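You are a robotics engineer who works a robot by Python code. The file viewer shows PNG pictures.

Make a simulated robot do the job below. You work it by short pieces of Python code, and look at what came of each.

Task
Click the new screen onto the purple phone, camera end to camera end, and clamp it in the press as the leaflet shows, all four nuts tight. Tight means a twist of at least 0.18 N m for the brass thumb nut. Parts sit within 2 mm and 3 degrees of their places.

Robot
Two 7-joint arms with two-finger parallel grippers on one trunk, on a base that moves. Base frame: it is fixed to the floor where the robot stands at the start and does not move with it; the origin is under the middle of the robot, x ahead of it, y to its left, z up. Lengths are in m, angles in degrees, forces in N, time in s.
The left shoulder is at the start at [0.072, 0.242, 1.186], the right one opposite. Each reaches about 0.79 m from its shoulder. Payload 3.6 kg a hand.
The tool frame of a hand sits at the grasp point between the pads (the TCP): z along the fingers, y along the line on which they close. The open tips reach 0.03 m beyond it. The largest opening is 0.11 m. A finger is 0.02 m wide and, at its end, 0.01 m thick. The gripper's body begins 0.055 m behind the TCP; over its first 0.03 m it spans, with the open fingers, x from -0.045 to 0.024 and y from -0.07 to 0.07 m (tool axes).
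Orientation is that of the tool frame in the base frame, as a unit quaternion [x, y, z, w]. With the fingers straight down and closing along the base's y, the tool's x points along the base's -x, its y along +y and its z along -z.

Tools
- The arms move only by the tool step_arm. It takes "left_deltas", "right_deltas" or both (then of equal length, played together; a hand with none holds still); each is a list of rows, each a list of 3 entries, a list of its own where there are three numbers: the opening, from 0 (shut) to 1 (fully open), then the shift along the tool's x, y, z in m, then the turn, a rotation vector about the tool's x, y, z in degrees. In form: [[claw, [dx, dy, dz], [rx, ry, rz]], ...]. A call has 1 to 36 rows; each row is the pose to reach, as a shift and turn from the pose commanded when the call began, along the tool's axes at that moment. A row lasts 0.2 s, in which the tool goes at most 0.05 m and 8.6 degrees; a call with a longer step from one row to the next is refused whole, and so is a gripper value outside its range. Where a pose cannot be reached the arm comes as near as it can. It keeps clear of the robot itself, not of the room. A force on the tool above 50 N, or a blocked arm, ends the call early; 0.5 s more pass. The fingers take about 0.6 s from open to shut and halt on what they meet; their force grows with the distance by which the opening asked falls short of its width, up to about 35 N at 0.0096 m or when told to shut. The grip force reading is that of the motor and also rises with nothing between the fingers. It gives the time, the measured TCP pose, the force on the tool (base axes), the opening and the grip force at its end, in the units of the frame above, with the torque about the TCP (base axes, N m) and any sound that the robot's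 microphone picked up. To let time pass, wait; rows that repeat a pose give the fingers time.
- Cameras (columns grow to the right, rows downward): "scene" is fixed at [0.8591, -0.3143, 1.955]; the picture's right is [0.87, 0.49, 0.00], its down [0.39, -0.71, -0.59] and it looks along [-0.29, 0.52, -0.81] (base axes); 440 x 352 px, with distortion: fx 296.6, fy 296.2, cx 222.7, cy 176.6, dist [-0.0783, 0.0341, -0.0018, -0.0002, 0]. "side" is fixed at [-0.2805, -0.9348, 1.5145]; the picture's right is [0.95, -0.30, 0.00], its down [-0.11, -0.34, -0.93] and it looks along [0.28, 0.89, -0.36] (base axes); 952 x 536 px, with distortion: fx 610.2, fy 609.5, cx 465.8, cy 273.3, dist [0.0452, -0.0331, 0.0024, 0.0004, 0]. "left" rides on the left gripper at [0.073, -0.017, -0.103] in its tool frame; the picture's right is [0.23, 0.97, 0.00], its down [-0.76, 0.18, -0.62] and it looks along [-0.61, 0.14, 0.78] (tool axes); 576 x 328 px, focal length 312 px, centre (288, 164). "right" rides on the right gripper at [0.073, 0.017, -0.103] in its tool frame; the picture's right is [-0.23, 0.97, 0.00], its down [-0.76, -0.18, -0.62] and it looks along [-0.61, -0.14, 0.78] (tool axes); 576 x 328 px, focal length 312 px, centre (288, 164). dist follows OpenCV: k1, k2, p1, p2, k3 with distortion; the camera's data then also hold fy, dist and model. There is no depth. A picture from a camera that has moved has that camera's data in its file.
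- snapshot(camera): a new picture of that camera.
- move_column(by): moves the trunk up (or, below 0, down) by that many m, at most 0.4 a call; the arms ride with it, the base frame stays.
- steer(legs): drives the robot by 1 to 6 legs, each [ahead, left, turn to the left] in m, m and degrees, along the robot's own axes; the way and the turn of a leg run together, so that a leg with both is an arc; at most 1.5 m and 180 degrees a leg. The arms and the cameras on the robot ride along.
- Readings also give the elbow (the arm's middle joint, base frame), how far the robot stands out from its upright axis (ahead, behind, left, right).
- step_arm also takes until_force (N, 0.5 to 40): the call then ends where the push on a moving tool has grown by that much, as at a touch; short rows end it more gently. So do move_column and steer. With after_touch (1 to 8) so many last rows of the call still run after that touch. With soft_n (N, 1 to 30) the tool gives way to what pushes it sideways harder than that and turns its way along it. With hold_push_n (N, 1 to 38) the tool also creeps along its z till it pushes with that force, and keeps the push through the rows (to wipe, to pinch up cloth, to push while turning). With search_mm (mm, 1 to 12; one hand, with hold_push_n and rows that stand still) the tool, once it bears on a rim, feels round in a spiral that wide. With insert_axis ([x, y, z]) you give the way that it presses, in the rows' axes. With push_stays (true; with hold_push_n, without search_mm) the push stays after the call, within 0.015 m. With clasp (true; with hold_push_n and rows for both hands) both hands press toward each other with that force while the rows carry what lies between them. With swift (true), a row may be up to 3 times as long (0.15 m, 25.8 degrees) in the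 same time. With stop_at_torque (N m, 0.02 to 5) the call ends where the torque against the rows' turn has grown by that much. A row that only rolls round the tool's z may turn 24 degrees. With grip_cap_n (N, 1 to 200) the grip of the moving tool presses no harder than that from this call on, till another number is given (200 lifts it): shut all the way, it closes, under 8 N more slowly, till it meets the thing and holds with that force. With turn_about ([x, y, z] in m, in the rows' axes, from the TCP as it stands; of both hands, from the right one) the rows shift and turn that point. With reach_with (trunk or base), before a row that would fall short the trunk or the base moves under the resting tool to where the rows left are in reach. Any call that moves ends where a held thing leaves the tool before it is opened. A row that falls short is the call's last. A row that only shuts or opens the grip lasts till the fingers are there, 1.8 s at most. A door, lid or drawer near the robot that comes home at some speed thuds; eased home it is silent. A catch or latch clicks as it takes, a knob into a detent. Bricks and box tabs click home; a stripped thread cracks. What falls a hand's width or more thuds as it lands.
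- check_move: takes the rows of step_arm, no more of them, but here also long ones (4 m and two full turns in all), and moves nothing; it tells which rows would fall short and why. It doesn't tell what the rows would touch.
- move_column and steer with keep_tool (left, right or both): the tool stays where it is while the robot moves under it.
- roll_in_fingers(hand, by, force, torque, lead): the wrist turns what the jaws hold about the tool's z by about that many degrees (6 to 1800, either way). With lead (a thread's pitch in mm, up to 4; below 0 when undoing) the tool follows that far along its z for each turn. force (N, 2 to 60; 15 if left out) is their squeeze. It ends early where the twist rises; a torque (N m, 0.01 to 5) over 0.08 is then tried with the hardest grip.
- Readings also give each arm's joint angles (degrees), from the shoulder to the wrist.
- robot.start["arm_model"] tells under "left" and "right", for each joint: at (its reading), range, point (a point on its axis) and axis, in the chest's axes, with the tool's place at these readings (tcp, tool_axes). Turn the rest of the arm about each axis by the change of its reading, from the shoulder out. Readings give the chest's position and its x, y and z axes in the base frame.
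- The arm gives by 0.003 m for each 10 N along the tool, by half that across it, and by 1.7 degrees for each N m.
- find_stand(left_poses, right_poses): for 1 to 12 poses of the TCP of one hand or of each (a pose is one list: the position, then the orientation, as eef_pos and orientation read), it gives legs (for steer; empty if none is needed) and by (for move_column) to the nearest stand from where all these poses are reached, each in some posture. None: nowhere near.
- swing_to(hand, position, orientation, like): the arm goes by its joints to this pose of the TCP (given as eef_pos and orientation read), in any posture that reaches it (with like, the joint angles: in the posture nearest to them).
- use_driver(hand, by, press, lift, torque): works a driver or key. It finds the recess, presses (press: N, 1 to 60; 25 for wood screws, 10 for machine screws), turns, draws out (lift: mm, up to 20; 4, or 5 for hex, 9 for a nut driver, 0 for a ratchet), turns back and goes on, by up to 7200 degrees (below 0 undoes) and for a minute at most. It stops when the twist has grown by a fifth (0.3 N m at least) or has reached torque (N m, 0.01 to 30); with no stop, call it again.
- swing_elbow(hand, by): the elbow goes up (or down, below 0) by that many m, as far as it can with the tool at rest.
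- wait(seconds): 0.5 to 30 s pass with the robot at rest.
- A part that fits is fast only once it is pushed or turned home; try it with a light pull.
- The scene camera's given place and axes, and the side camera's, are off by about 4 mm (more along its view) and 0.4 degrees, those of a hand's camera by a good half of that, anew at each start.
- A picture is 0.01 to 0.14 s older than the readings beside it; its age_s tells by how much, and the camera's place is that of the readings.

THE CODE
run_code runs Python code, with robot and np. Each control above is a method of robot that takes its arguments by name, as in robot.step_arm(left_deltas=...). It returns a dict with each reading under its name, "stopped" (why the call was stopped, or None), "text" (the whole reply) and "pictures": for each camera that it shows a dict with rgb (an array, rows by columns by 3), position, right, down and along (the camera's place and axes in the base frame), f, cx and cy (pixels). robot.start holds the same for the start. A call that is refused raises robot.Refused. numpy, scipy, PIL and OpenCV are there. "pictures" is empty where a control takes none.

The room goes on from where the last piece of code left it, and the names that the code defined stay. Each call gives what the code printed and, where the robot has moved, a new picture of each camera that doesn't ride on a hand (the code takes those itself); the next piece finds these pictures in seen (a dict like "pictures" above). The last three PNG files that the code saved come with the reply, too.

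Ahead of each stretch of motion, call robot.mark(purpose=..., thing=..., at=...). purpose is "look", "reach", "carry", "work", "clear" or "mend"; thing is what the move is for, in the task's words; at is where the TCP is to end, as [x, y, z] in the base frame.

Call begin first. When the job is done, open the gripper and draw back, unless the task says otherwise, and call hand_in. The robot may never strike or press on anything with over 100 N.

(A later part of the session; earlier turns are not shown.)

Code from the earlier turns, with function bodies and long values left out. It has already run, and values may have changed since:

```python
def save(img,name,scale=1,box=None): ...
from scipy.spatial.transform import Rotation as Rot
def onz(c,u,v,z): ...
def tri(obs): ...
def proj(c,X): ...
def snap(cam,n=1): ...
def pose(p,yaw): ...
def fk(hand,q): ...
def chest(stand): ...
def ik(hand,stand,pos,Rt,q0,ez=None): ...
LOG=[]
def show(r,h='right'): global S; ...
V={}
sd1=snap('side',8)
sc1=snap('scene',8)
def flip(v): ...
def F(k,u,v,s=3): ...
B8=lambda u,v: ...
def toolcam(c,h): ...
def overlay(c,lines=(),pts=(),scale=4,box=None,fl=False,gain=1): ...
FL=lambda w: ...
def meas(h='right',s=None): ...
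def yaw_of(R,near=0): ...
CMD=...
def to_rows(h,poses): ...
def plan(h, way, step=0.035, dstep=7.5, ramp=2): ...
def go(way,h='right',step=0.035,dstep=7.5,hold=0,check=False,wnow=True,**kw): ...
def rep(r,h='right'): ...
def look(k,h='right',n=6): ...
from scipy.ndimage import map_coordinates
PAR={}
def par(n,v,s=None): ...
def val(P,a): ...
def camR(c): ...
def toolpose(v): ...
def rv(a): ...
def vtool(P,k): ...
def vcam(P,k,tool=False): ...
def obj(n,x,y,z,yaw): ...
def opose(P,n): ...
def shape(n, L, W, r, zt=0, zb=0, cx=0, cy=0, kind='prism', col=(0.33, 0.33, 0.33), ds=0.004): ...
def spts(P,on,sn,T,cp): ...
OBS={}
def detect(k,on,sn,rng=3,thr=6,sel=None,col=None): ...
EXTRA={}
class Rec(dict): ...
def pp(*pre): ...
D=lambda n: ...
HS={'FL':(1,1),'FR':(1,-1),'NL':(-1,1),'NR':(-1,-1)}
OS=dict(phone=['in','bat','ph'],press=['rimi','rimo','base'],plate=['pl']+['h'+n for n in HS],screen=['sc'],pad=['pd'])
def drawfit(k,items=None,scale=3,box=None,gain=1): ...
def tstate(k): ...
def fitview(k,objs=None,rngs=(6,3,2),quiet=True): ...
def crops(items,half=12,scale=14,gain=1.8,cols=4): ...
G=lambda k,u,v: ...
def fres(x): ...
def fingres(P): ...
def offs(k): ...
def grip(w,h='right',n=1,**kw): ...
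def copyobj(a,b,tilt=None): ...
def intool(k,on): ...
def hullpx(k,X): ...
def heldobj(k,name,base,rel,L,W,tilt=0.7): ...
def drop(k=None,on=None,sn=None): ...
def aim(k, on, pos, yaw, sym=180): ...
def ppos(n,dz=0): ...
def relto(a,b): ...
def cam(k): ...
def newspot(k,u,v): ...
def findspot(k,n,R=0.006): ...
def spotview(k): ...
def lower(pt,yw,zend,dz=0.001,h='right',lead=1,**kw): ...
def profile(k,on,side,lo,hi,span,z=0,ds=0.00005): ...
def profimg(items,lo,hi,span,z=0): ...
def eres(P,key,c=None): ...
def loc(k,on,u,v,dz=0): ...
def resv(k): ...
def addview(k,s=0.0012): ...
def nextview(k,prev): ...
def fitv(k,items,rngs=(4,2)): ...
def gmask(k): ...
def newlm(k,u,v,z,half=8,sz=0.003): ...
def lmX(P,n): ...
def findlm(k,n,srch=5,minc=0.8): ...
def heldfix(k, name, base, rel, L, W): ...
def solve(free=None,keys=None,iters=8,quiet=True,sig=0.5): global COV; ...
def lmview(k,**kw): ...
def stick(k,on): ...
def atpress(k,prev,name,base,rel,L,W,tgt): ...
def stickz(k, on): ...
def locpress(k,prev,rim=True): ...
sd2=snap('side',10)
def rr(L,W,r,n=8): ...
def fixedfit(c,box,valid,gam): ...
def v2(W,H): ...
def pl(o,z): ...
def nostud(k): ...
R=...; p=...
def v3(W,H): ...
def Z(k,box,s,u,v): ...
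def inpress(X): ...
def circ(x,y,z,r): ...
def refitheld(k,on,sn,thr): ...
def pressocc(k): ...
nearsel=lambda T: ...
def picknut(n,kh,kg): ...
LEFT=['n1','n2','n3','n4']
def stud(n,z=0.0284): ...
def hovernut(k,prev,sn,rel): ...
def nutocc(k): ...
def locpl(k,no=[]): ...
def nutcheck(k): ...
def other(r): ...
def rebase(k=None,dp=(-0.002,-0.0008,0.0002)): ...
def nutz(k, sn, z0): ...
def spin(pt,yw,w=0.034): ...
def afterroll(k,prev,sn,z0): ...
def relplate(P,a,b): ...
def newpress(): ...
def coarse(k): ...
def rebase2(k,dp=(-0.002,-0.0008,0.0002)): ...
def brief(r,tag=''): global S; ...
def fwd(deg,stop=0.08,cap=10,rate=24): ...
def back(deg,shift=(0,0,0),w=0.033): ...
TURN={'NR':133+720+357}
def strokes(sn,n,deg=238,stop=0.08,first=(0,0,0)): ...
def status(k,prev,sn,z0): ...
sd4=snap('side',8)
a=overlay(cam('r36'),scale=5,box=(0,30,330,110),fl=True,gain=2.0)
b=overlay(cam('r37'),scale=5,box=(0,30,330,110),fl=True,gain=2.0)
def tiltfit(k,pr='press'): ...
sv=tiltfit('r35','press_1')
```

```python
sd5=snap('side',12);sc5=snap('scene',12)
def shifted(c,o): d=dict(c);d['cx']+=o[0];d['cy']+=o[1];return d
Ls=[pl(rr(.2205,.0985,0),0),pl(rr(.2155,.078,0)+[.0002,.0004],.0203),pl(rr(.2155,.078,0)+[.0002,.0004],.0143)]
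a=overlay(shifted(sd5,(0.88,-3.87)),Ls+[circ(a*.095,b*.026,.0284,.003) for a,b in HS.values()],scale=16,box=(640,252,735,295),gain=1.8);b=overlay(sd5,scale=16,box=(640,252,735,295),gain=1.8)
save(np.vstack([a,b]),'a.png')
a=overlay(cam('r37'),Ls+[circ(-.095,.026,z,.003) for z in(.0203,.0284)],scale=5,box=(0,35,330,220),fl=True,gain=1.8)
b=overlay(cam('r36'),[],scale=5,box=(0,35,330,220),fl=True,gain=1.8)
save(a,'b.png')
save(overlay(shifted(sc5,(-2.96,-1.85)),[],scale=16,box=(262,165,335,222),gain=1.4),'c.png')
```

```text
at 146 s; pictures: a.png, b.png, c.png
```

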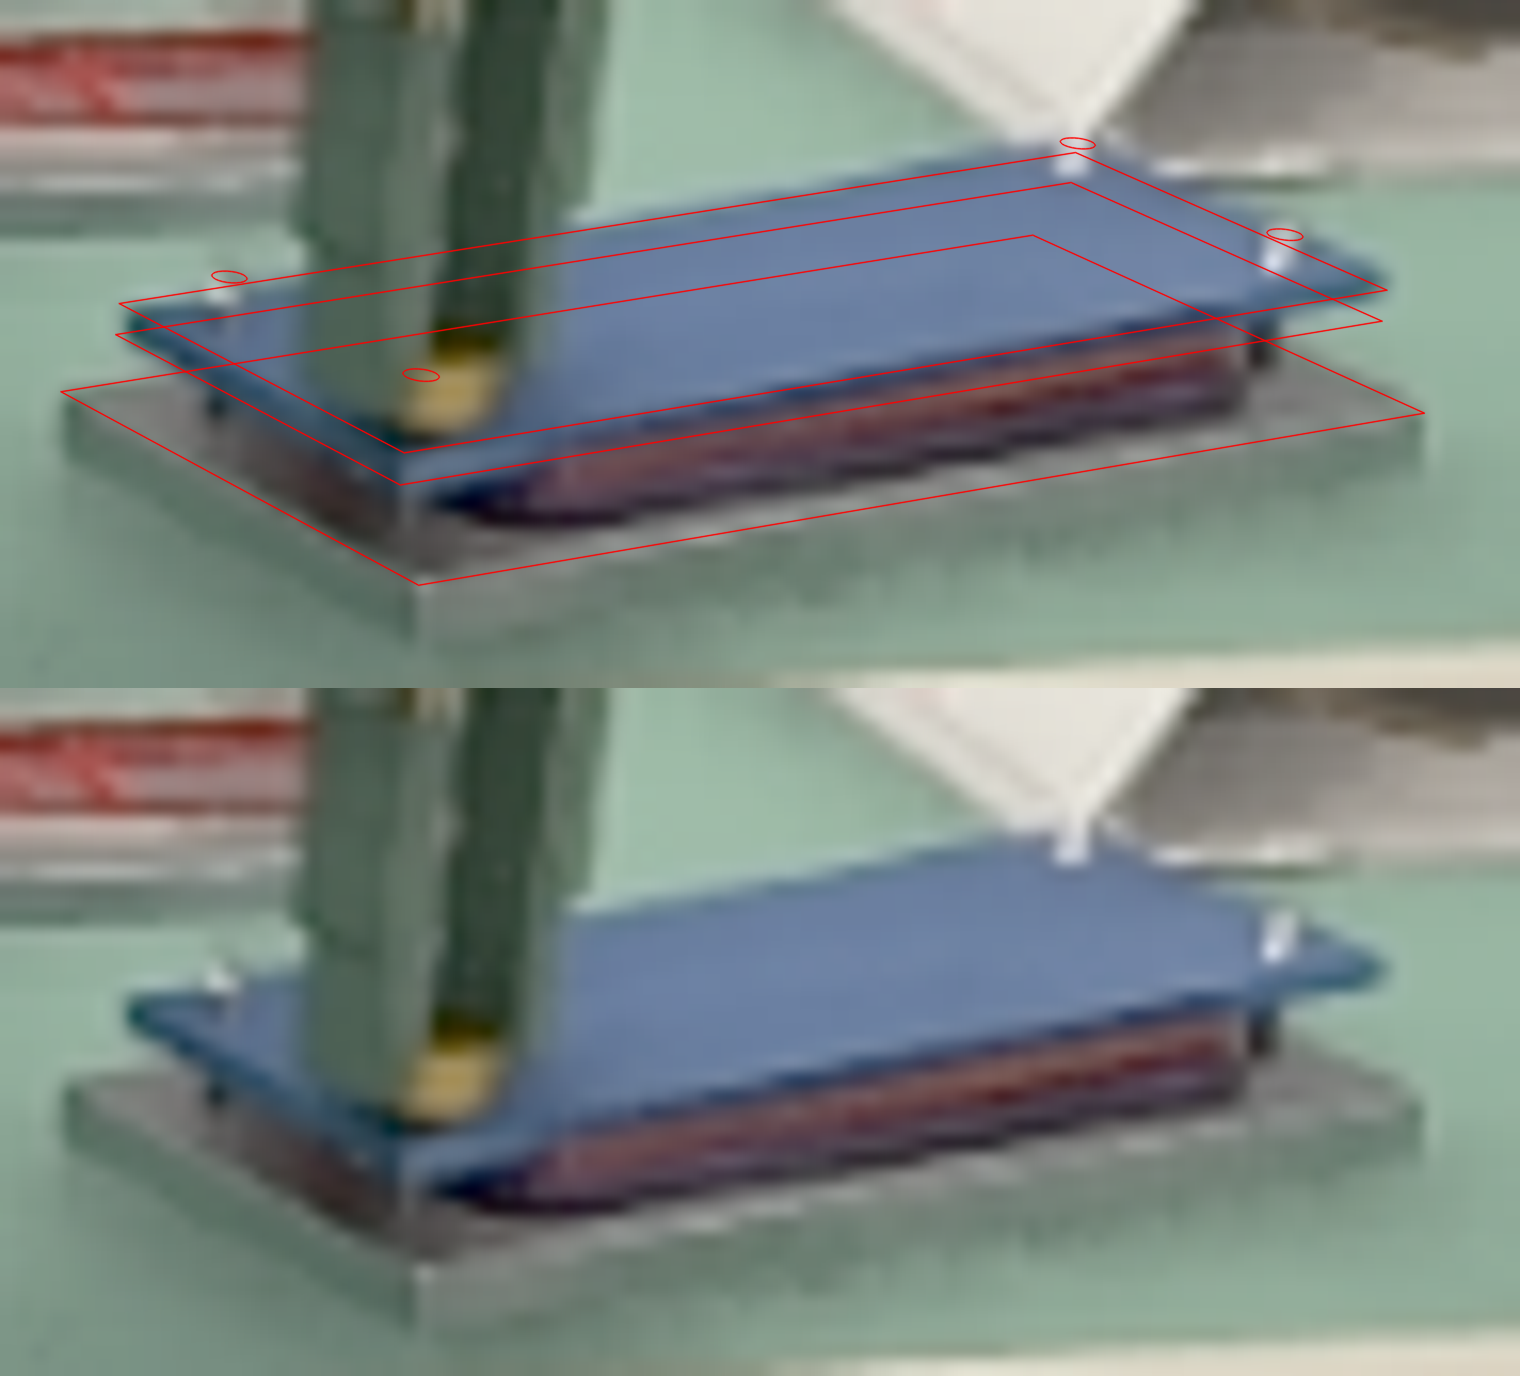

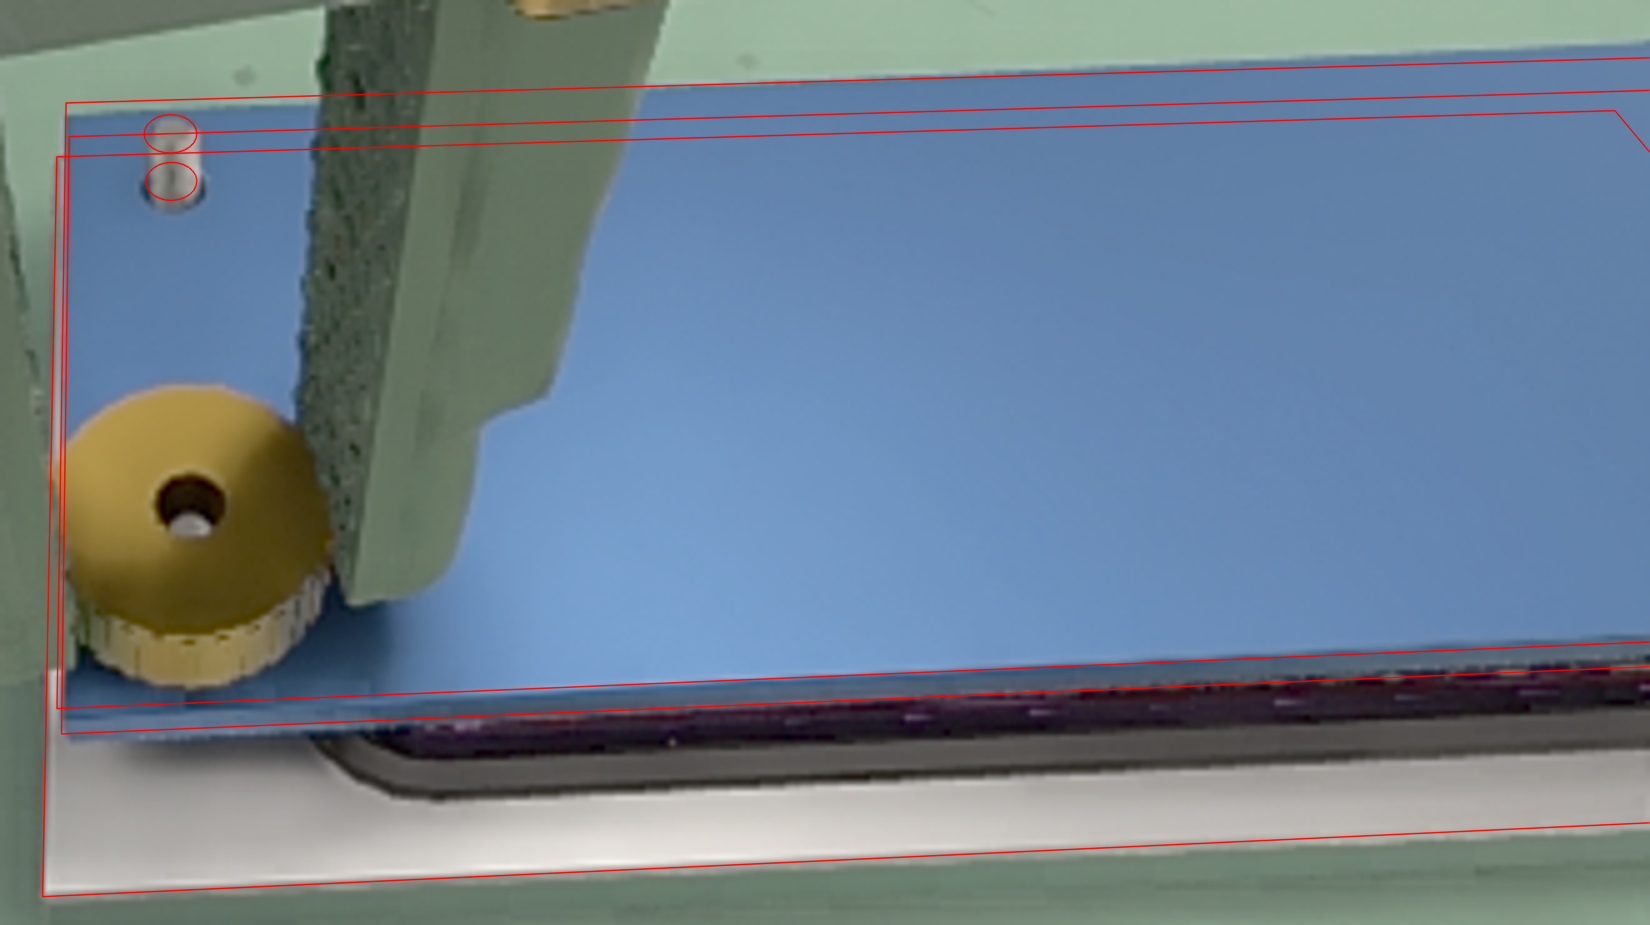

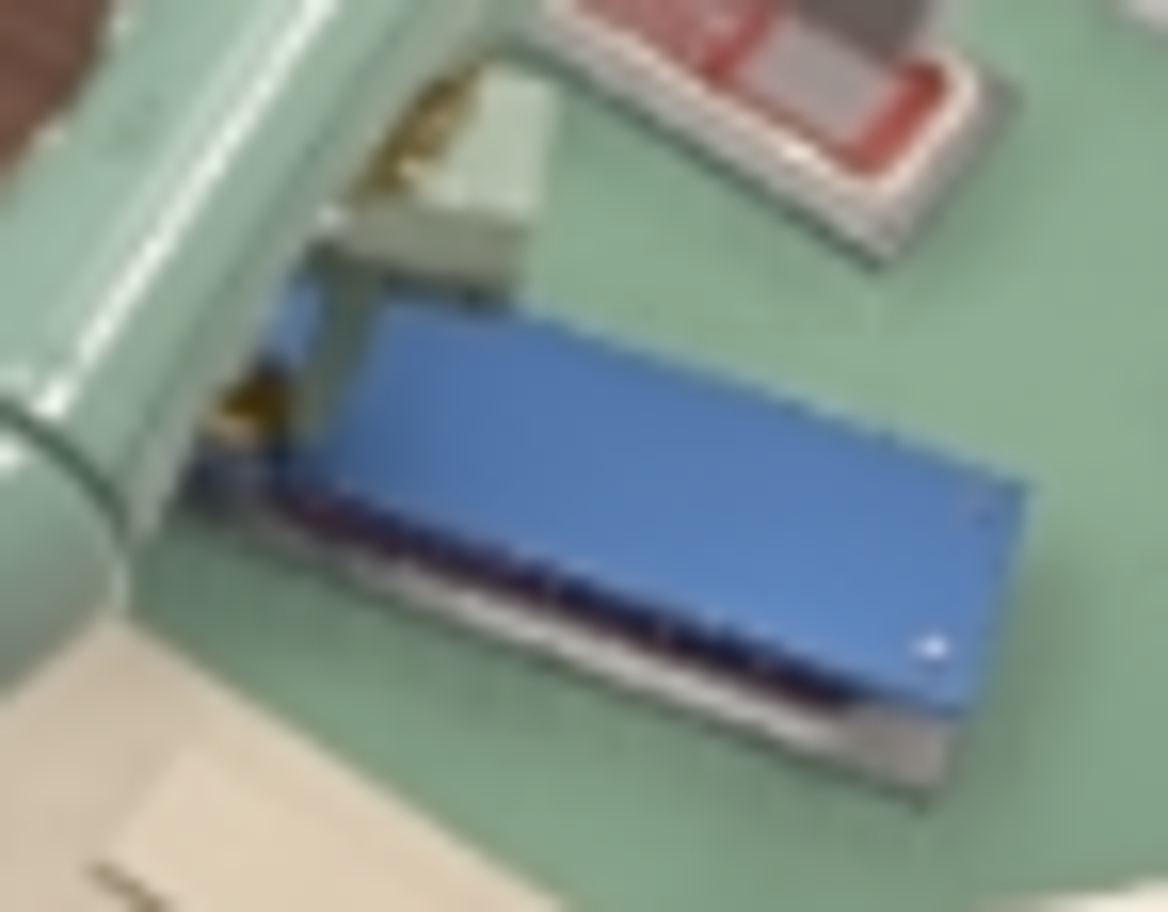

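```python
def turn(deg,w,lead=True,shift=(0,0,0),pre=False,**kw):
    c=CMD['right'];n=int(np.ceil(abs(deg)/23.9));s=c['R'].inv().apply(shift)+(np.array([0,0,0.001*deg/360]) if lead else 0)
    rows=([[w/0.11,[0,0,0],[0,0,0]]] if pre else [])+[[w/0.11,[float(a) for a in s*(i+1)/n],[0,0,deg*(i+1)/n]] for i in range(n)]
    r=robot.step_arm(right_deltas=rows,**kw)
    c.update(p=c['p']+c['R'].apply(s),R=c['R']*Rot.from_rotvec([0,0,deg],degrees=True),yaw=c['yaw']-deg,w=w);brief(r,'turn %.0f'%deg);return r
robot.mark(purpose='mend',thing='first brass thumb nut',at=list(stud('NR')+[0,0,0.030]))
turn(-262,0);TURN['NR']-=262
status('r38','r35','NR',0.007)
sd6=snap('side',10)
Ls=[pl(rr(.2205,.0985,0),0),pl(rr(.2155,.078,0)+[.0002,.0004],.0203),pl(rr(.2155,.078,0)+[.0002,.0004],.0143)]
save(np.vstack([overlay(shifted(sd6,(0.88,-3.87)),Ls,scale=16,box=(640,252,735,295),gain=1.8),overlay(sd6,scale=16,box=(640,252,735,295),gain=1.8)]),'c.png')
```

```text
turn -262 t 149.2 [733.9 414.3 920.6] yaw 7 j7 -118.6 el 1.2446 F [2.2, -1.3, -0.1] T [0.01, -0.05, -0.04] w 0.0236 snap 
plateN/pl:40,0.12 press/base:49,0.07
{'lm0': 0.97, 'lm2': 0.98, 'lm3': 0.97, 'lm6': 0.86, 'lm24': 0.97, 'lm25': 0.83, 'lm26': 0.81, 'lm34': 0.9}
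r38 tool [735.1 414.4 921.4] yaw 7.45 tilt [-0.02 -0.42 -0.  ] | minus cmd [-2.3 -1.1 -0.6] [0.24 0.04 0.67]
press rel press_0 [ 0.21 -2.19  0.  ] yaw 1.17 normal deg [0. 0.]
plateN rel press [ 2.07  0.32 20.51] yaw 0.04 normal deg [0. 0.]
tcp - stud top [-0.04  0.5  29.04]
NR nut top over stud top 7.27 rest px [0.88 0.   0.37]
at 149 s; pictures: scene, side, a.png, b.png, c.png
```

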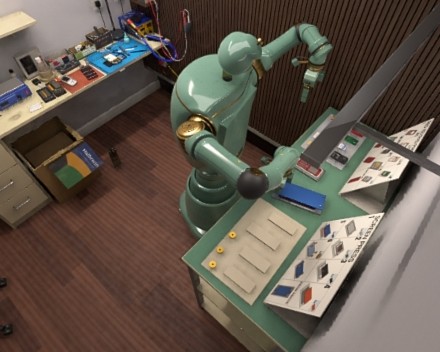

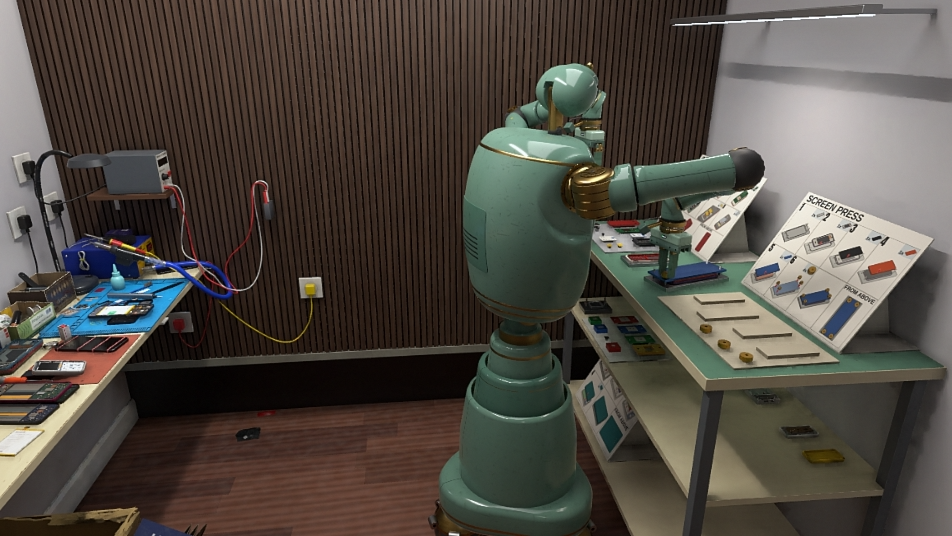

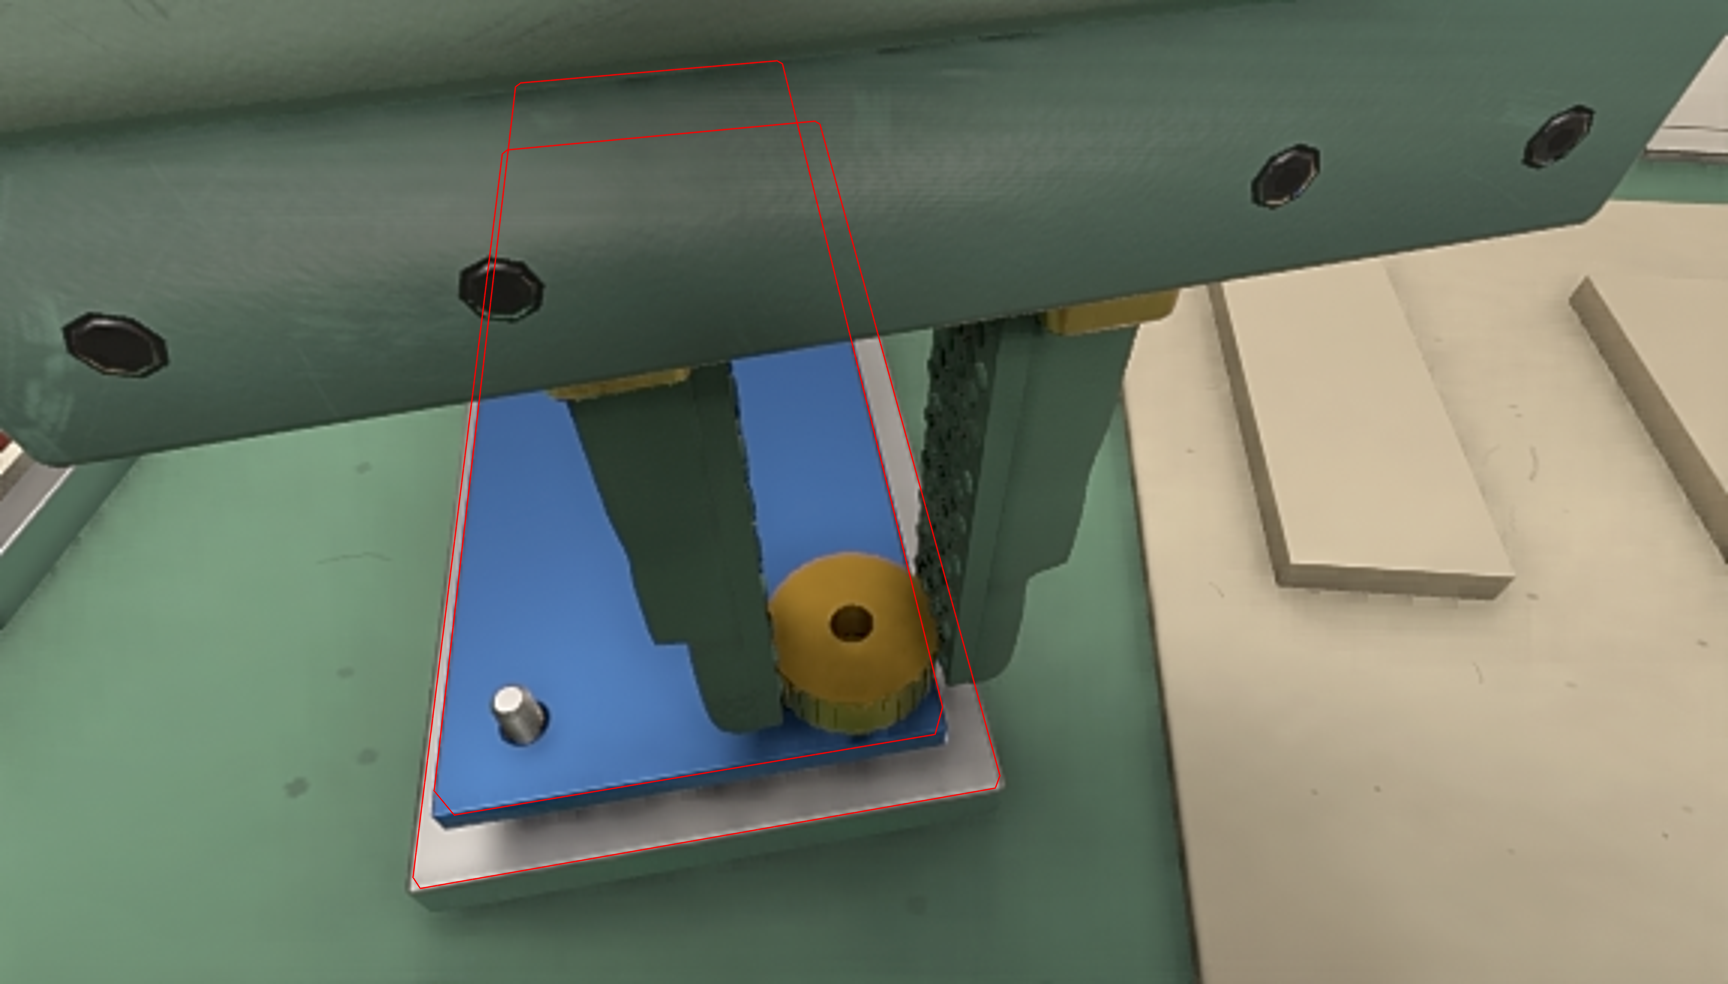

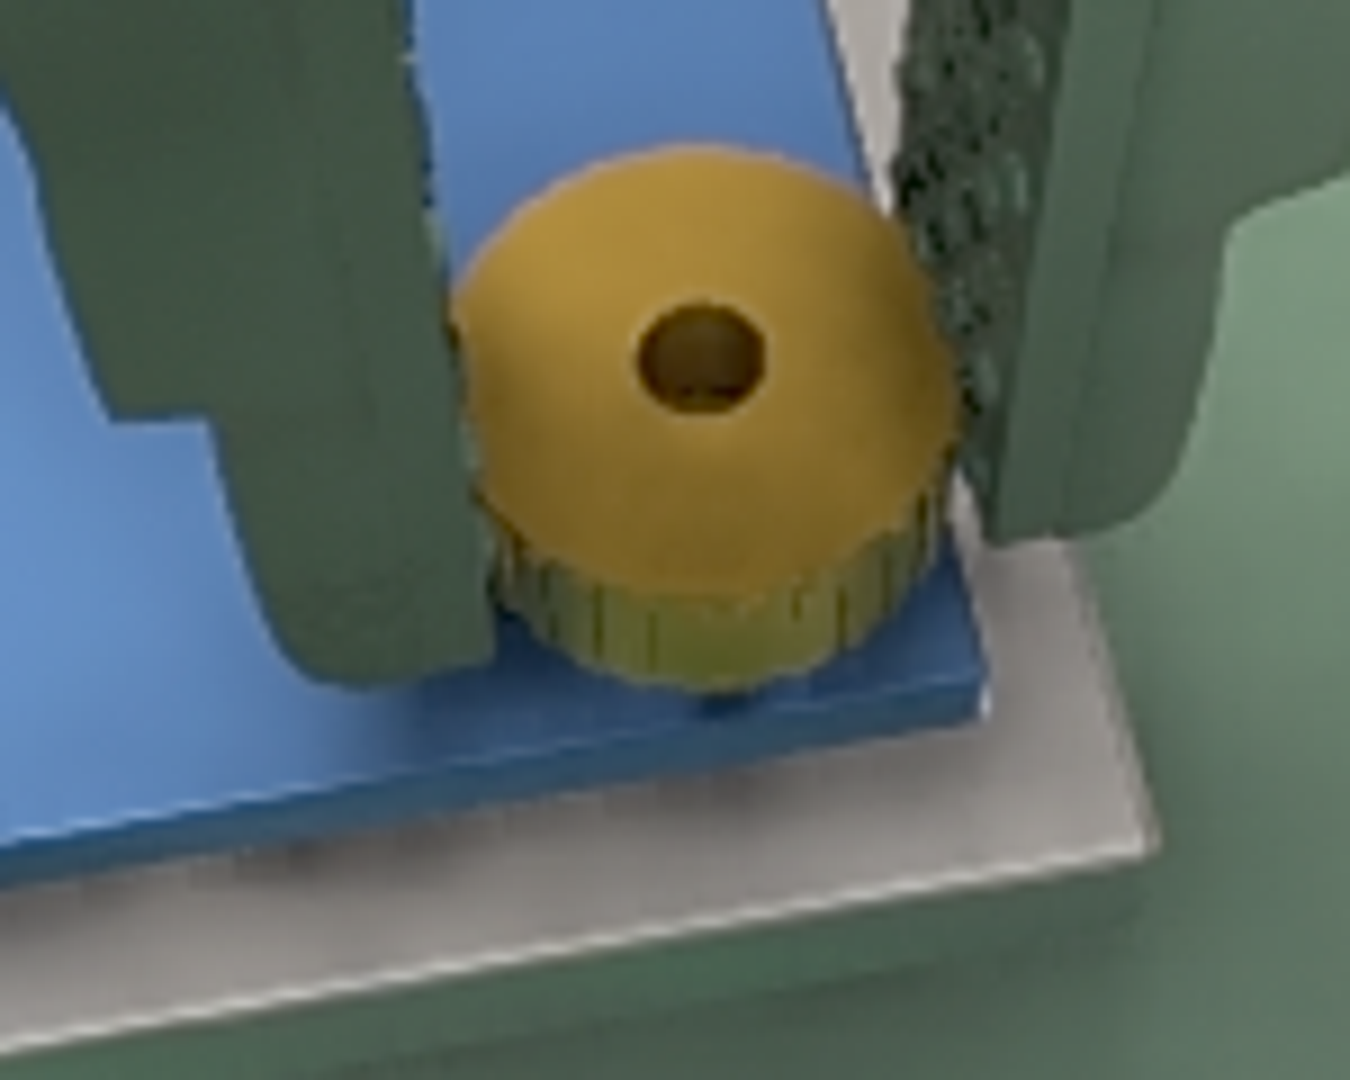

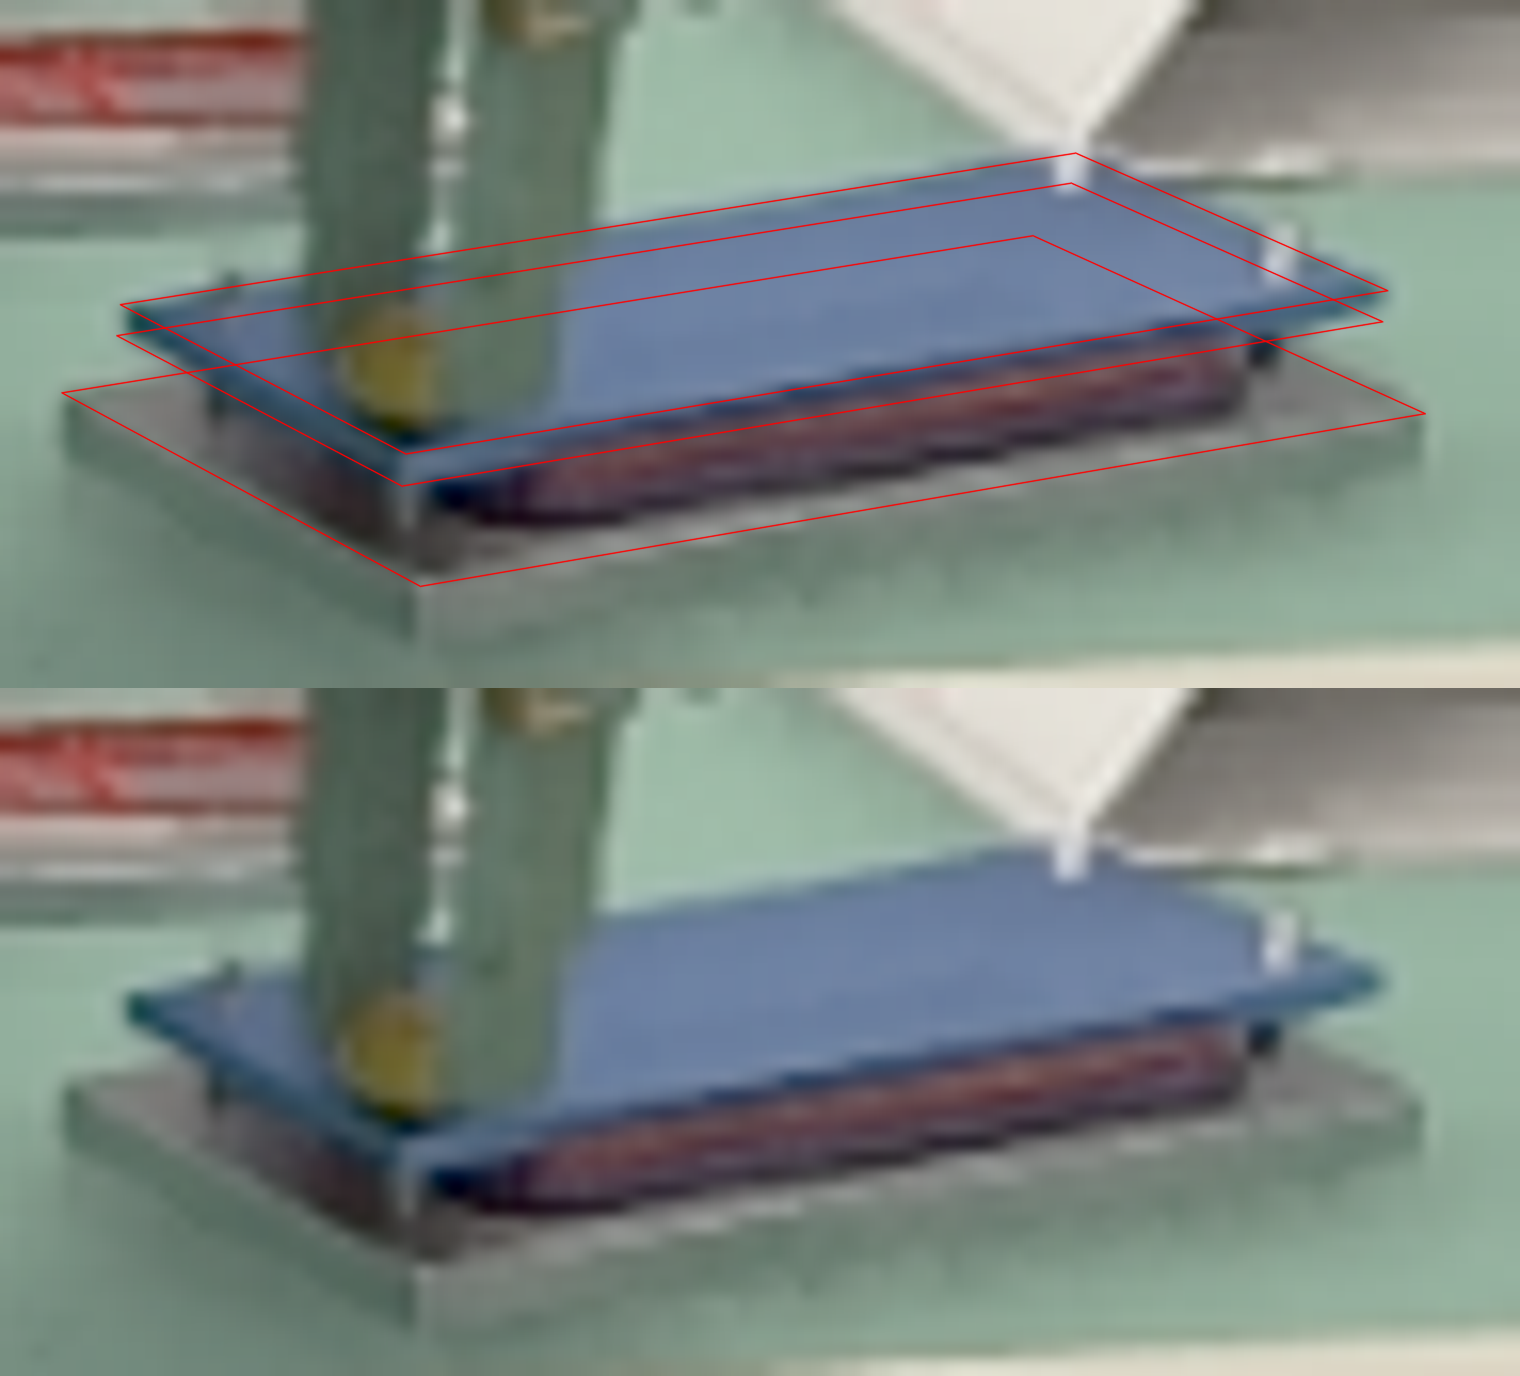

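```python
print([(r['t'],list(r['pictures'])) for _,_,r in LOG[-12:]], list(S['pictures']))
def sideedge(c,quiet=False):
    # height of the plate's long edges along its length, from the side camera
    cs=shifted(c,(0.88,-3.87));I=c['rgb'].astype(float);Y=I@[.3,.59,.11];p,R=opose(PAR,'press');out=[]
    for x0,x1 in((-.04,0.0),(0.0,.04),(.04,.08)):
        zs=np.arange(.010,.034,.0001);pr=np.zeros(len(zs));pr2=pr.copy()
        for x in np.arange(x0,x1,.001):
            uv=proj(cs,np.c_[np.full(len(zs),x),np.full(len(zs),.0394),zs]@R.T+p);pr+=map_coordinates(Y,[uv[:,1],uv[:,0]],order=1)
            uv=proj(cs,np.c_[np.full(len(zs),x),np.full(len(zs),-.0386),zs]@R.T+p);pr2+=map_coordinates(I[...,2]-I[...,0],[uv[:,1],uv[:,0]],order=1)
        lo,hi=pr[:30].mean(),pr[-30:].mean();out.append((round(34-0.1*((pr-lo)/(hi-lo)).sum(),2),round(10+0.1*np.argmax(pr2>pr2[-30:].mean()*0.5),1)))
    return [tuple(map(float,o)) for o in out]
print('now',sideedge(sd6));print('tilted',sideedge(sd5))
```

```text
[(75.4, []), (76.0, []), (78.4, []), (79.7, []), (80.9, []), (83.2, []), (85.0, []), (88.7, []), (89.8, []), (90.4, []), (92.6, []), (124.7, [])] []
now [(18.89, 19.1), (21.06, 19.5), (20.24, 18.6)]
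tilted [(15.9, 19.4), (22.03, 20.8), (22.4, 20.8)]
at 149 s; pictures: none, as the robot has not moved
```

```python
drop('r38','plateN');solve();relto('plateN','press')
sdS=shifted(sd1,(0.88,-3.87));scS=shifted(sc1,(-2.96,-1.85))
b1=onz(cam('r1'),*F('r1',896,548)[1:],0.851);b2=onz(cam('r1'),*F('r1',581,582)[1:],0.851)
t1,e1=tri([(scS,170+1072/5-.5,100+563/5-.5),(sdS,807,192)]);t2,e2=tri([(scS,170+1143/5-.5,100+392/5-.5),(sdS,768,178)])
print(b1,t1,e1,b2,t2,e2)
for sn in('FL','FR'):
    for z,rad in((0.975,0.084),(1.005,0.10),(1.03,0.105)):
        print(sn,z,[round(float(np.linalg.norm((b+(t-b)*(z-b[2])/(t[2]-b[2])-stud(sn))[:2])-rad),3) for b,t in((b1,t1),(b2,t2))])
print({s:stud(s) for s in HS})
```

```text
plateN rel press [ 0.17  0.37 20.04] yaw 0.09 normal deg [0. 0.]
[0.965  0.3796 0.851 ] [1.1058 0.3505 1.1153] [np.float64(0.0012786797289377494), np.float64(0.001278679728937844)] [0.9818 0.5498 0.851 ] [1.1235 0.5135 1.1194] [np.float64(0.000557564894484522), np.float64(0.0005575648944843835)]
FL 0.975 [0.074, 0.053]
FL 1.005 [0.072, 0.051]
FL 1.03 [0.079, 0.057]
FR 0.975 [0.039, 0.078]
FR 1.005 [0.039, 0.072]
FR 1.03 [0.047, 0.076]
{'FL': array([0.9206, 0.4795, 0.8924]), 'FR': array([0.9244, 0.4277, 0.8924]), 'NL': array([0.7311, 0.4656, 0.8924]), 'NR': array([0.7349, 0.4139, 0.8924])}
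at 149 s; pictures: none, as the robot has not moved
```

```python
def tonut(n,yw,k,prev,label):
    r=grip(0.04,grip_cap_n=200)
    p0=CMD['right']['p'];y0=CMD['right']['yaw'];dp=np.array([-0.002,-0.0006,0.0002])
    robot.mark(purpose='reach',thing=label,at=list(ppos(n,0.0225)))
    pt=ppos(n,0.05)-dp
    r=go([(p0+[0,0,0.02],y0,0.04),(p0*0.8+pt*0.2+[0,0,0.03],y0*0.8+yw*0.2,0.04),(p0*0.12+pt*0.88+[0,0,0.02],yw,0.04),(pt,yw,0.04)],step=0.036,hold=1)
    nextview(k,prev)
    for rng in(7,4,2):
        detect(k,'mat','mat',rng,thr=25,sel=lambda T:nearsel(T)&(T[:,3]!=0))
        for o in LEFT: detect(k,o,'nut',rng,thr=12);detect(k,o,'nh',rng,thr=25)
        o=lmview(k,srch=rng);solve()
    print(o);resv(k);tstate(k);intool(k,n);save(drawfit(k,gain=1.2),'a.png')
robot.mark(purpose='clear',thing='first brass thumb nut',at=list(stud('NR')+[0,0,0.05]))
tonut('n3',-50,'r39','r28','second brass thumb nut')
```

```text
t 149.8 stopped None pos [0.7332, 0.4146, 0.921] q [-0.061, 0.998, 0.001, 0.003] F [0.1, -0.1, 0.1] T [0.01, -0.04, 0.02] w 0.0397 gf 0.1
  j [112.9, 27.3, -120.2, 120.1, -111.7, 74.7, -118.1] elbow [0.6993, 0.156, 1.2405] base [0.3411, 0.5203, 0.1] chest [0.3981, 0.5208, 1.1848]
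   left_mean force [-0.35, -0.04, -0.1]
   right_mean force [0.69, -0.59, -0.36]
   right joints allow a turn about the tool's z of [330.0, -60.0]
  meas-cmd mm [-4.2 -0.9 -1. ] deg [0.4  0.12 0.21]
t 152.8 stopped None pos [0.6583, 0.1437, 0.9188] q [0.421, 0.907, 0.004, 0.0] F [0.1, -0.4, 0.2] T [-0.03, -0.01, -0.01] w 0.0397 gf 0.1
  j [117.2, 91.5, -125.3, 134.5, -129.9, 93.5, -114.0] elbow [0.4363, -0.0346, 1.1705] base [0.3412, 0.5203, 0.1] chest [0.3981, 0.5209, 1.1847]
   right joints allow a turn about the tool's z of [280.0, -50.0]
  meas-cmd mm [-2.9 -0.3 -2.7] deg [ 0.44 -0.02  0.2 ]
{'lm22': 0.92, 'lm28': 0.95, 'lm29': 0.97, 'lm30': 0.88}

r39 tool [660.3 143.4 919.3] yaw -49.73 tilt [ 0.45 -0.1  -0.  ] | minus cmd [-0.9 -0.7 -2.2] [0.47 0.07 0.27]
n3 in tool [ 0.46 -0.99 47.55] [  0.46  -0.1  -49.73]
at 153 s; pictures: scene, side, a.png
```

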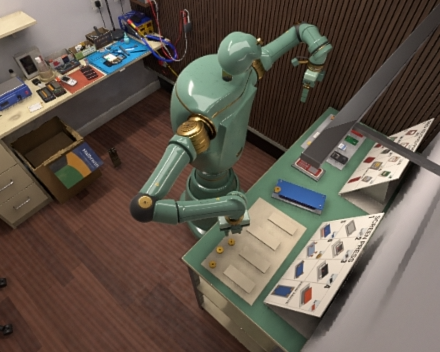

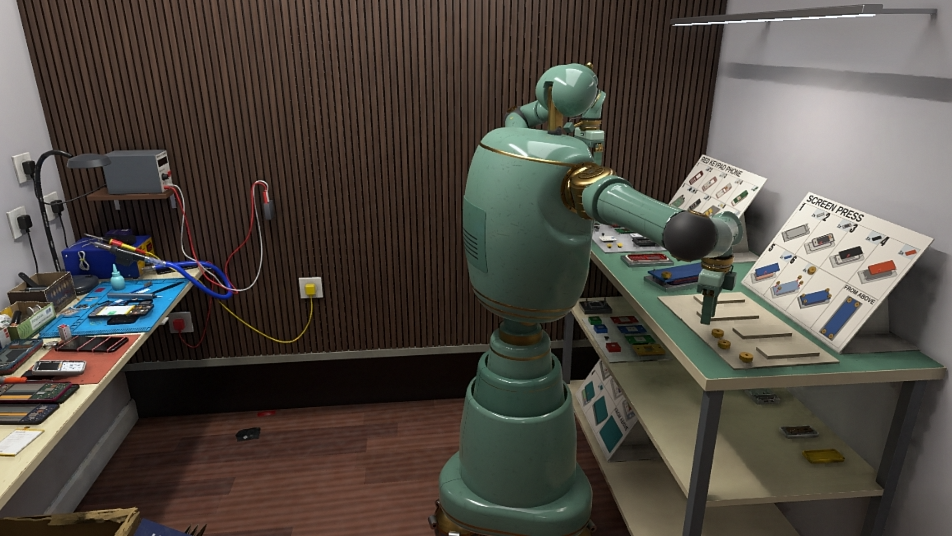

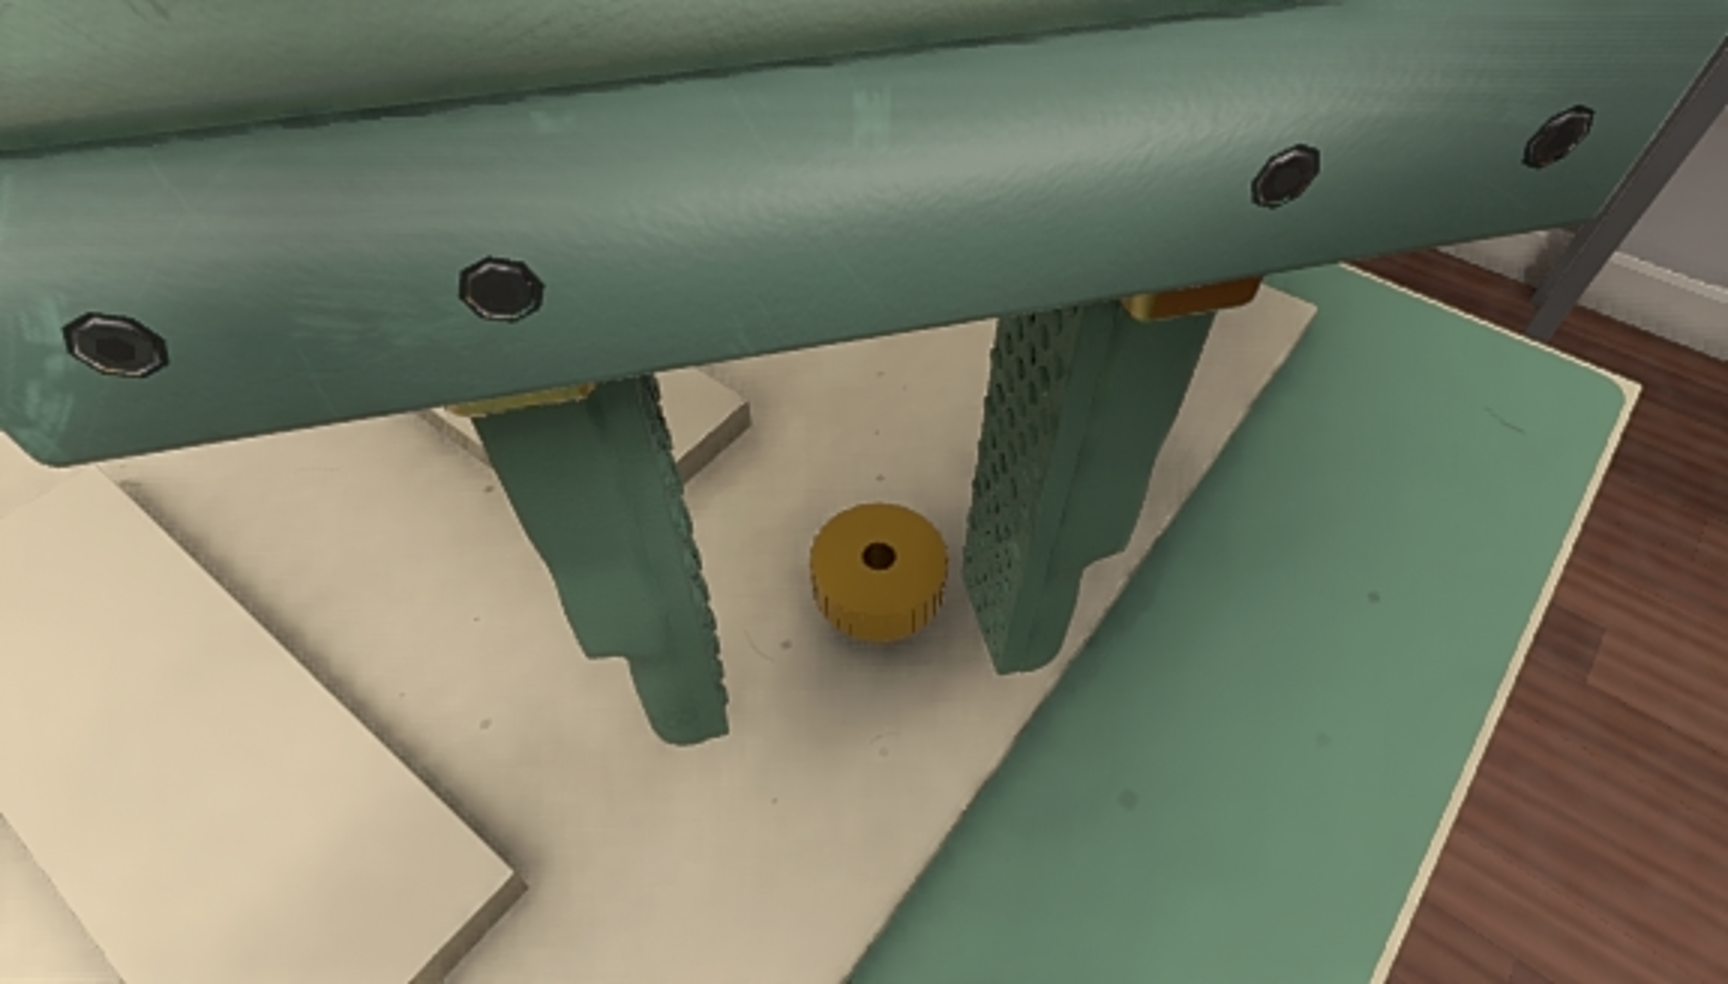

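```python
import inspect
c=cam('r39')
for n in LEFT: print(n, ppos(n,0), proj(c,np.array([ppos(n,0)])))
print(V['r39']['position'],V['r39']['along'],V['r39']['tp'])
v=snap('right',4)
print(v['position'],v['along'])
for n in LEFT: print(n, proj(v,np.array([ppos(n,0)])))
from PIL import Image
save(v['rgb'],'a.png',2)
save(V['r39']['rgb'],'b.png',2)
s=snap('scene',4); save(s['rgb'],'c.png',3)
```

```text
n1 [0.6501 0.0006 0.8717] [[191.6895 244.3535]]
n2 [0.6458 0.0644 0.8717] [[213.5762 186.6489]]
n3 [0.6593 0.1435 0.8717] [[289.123   93.4132]]
[0.6268 0.2081 1.0206] [ 0.2856 -0.5499 -0.7848] (array([0.6604, 0.1432, 0.9189]), array([[-0.6466,  0.7628,  0.0017],
       [ 0.7628,  0.6466,  0.0078],
       [ 0.0049,  0.0064, -1.    ]]))
[0.6268 0.2081 1.0206] [ 0.2856 -0.5499 -0.7848]
n1 [[190.2583 244.2436]]
n2 [[211.667  187.2489]]
n3 [[285.7103  95.6402]]
at 153 s; pictures: a.png, b.png, c.png
```

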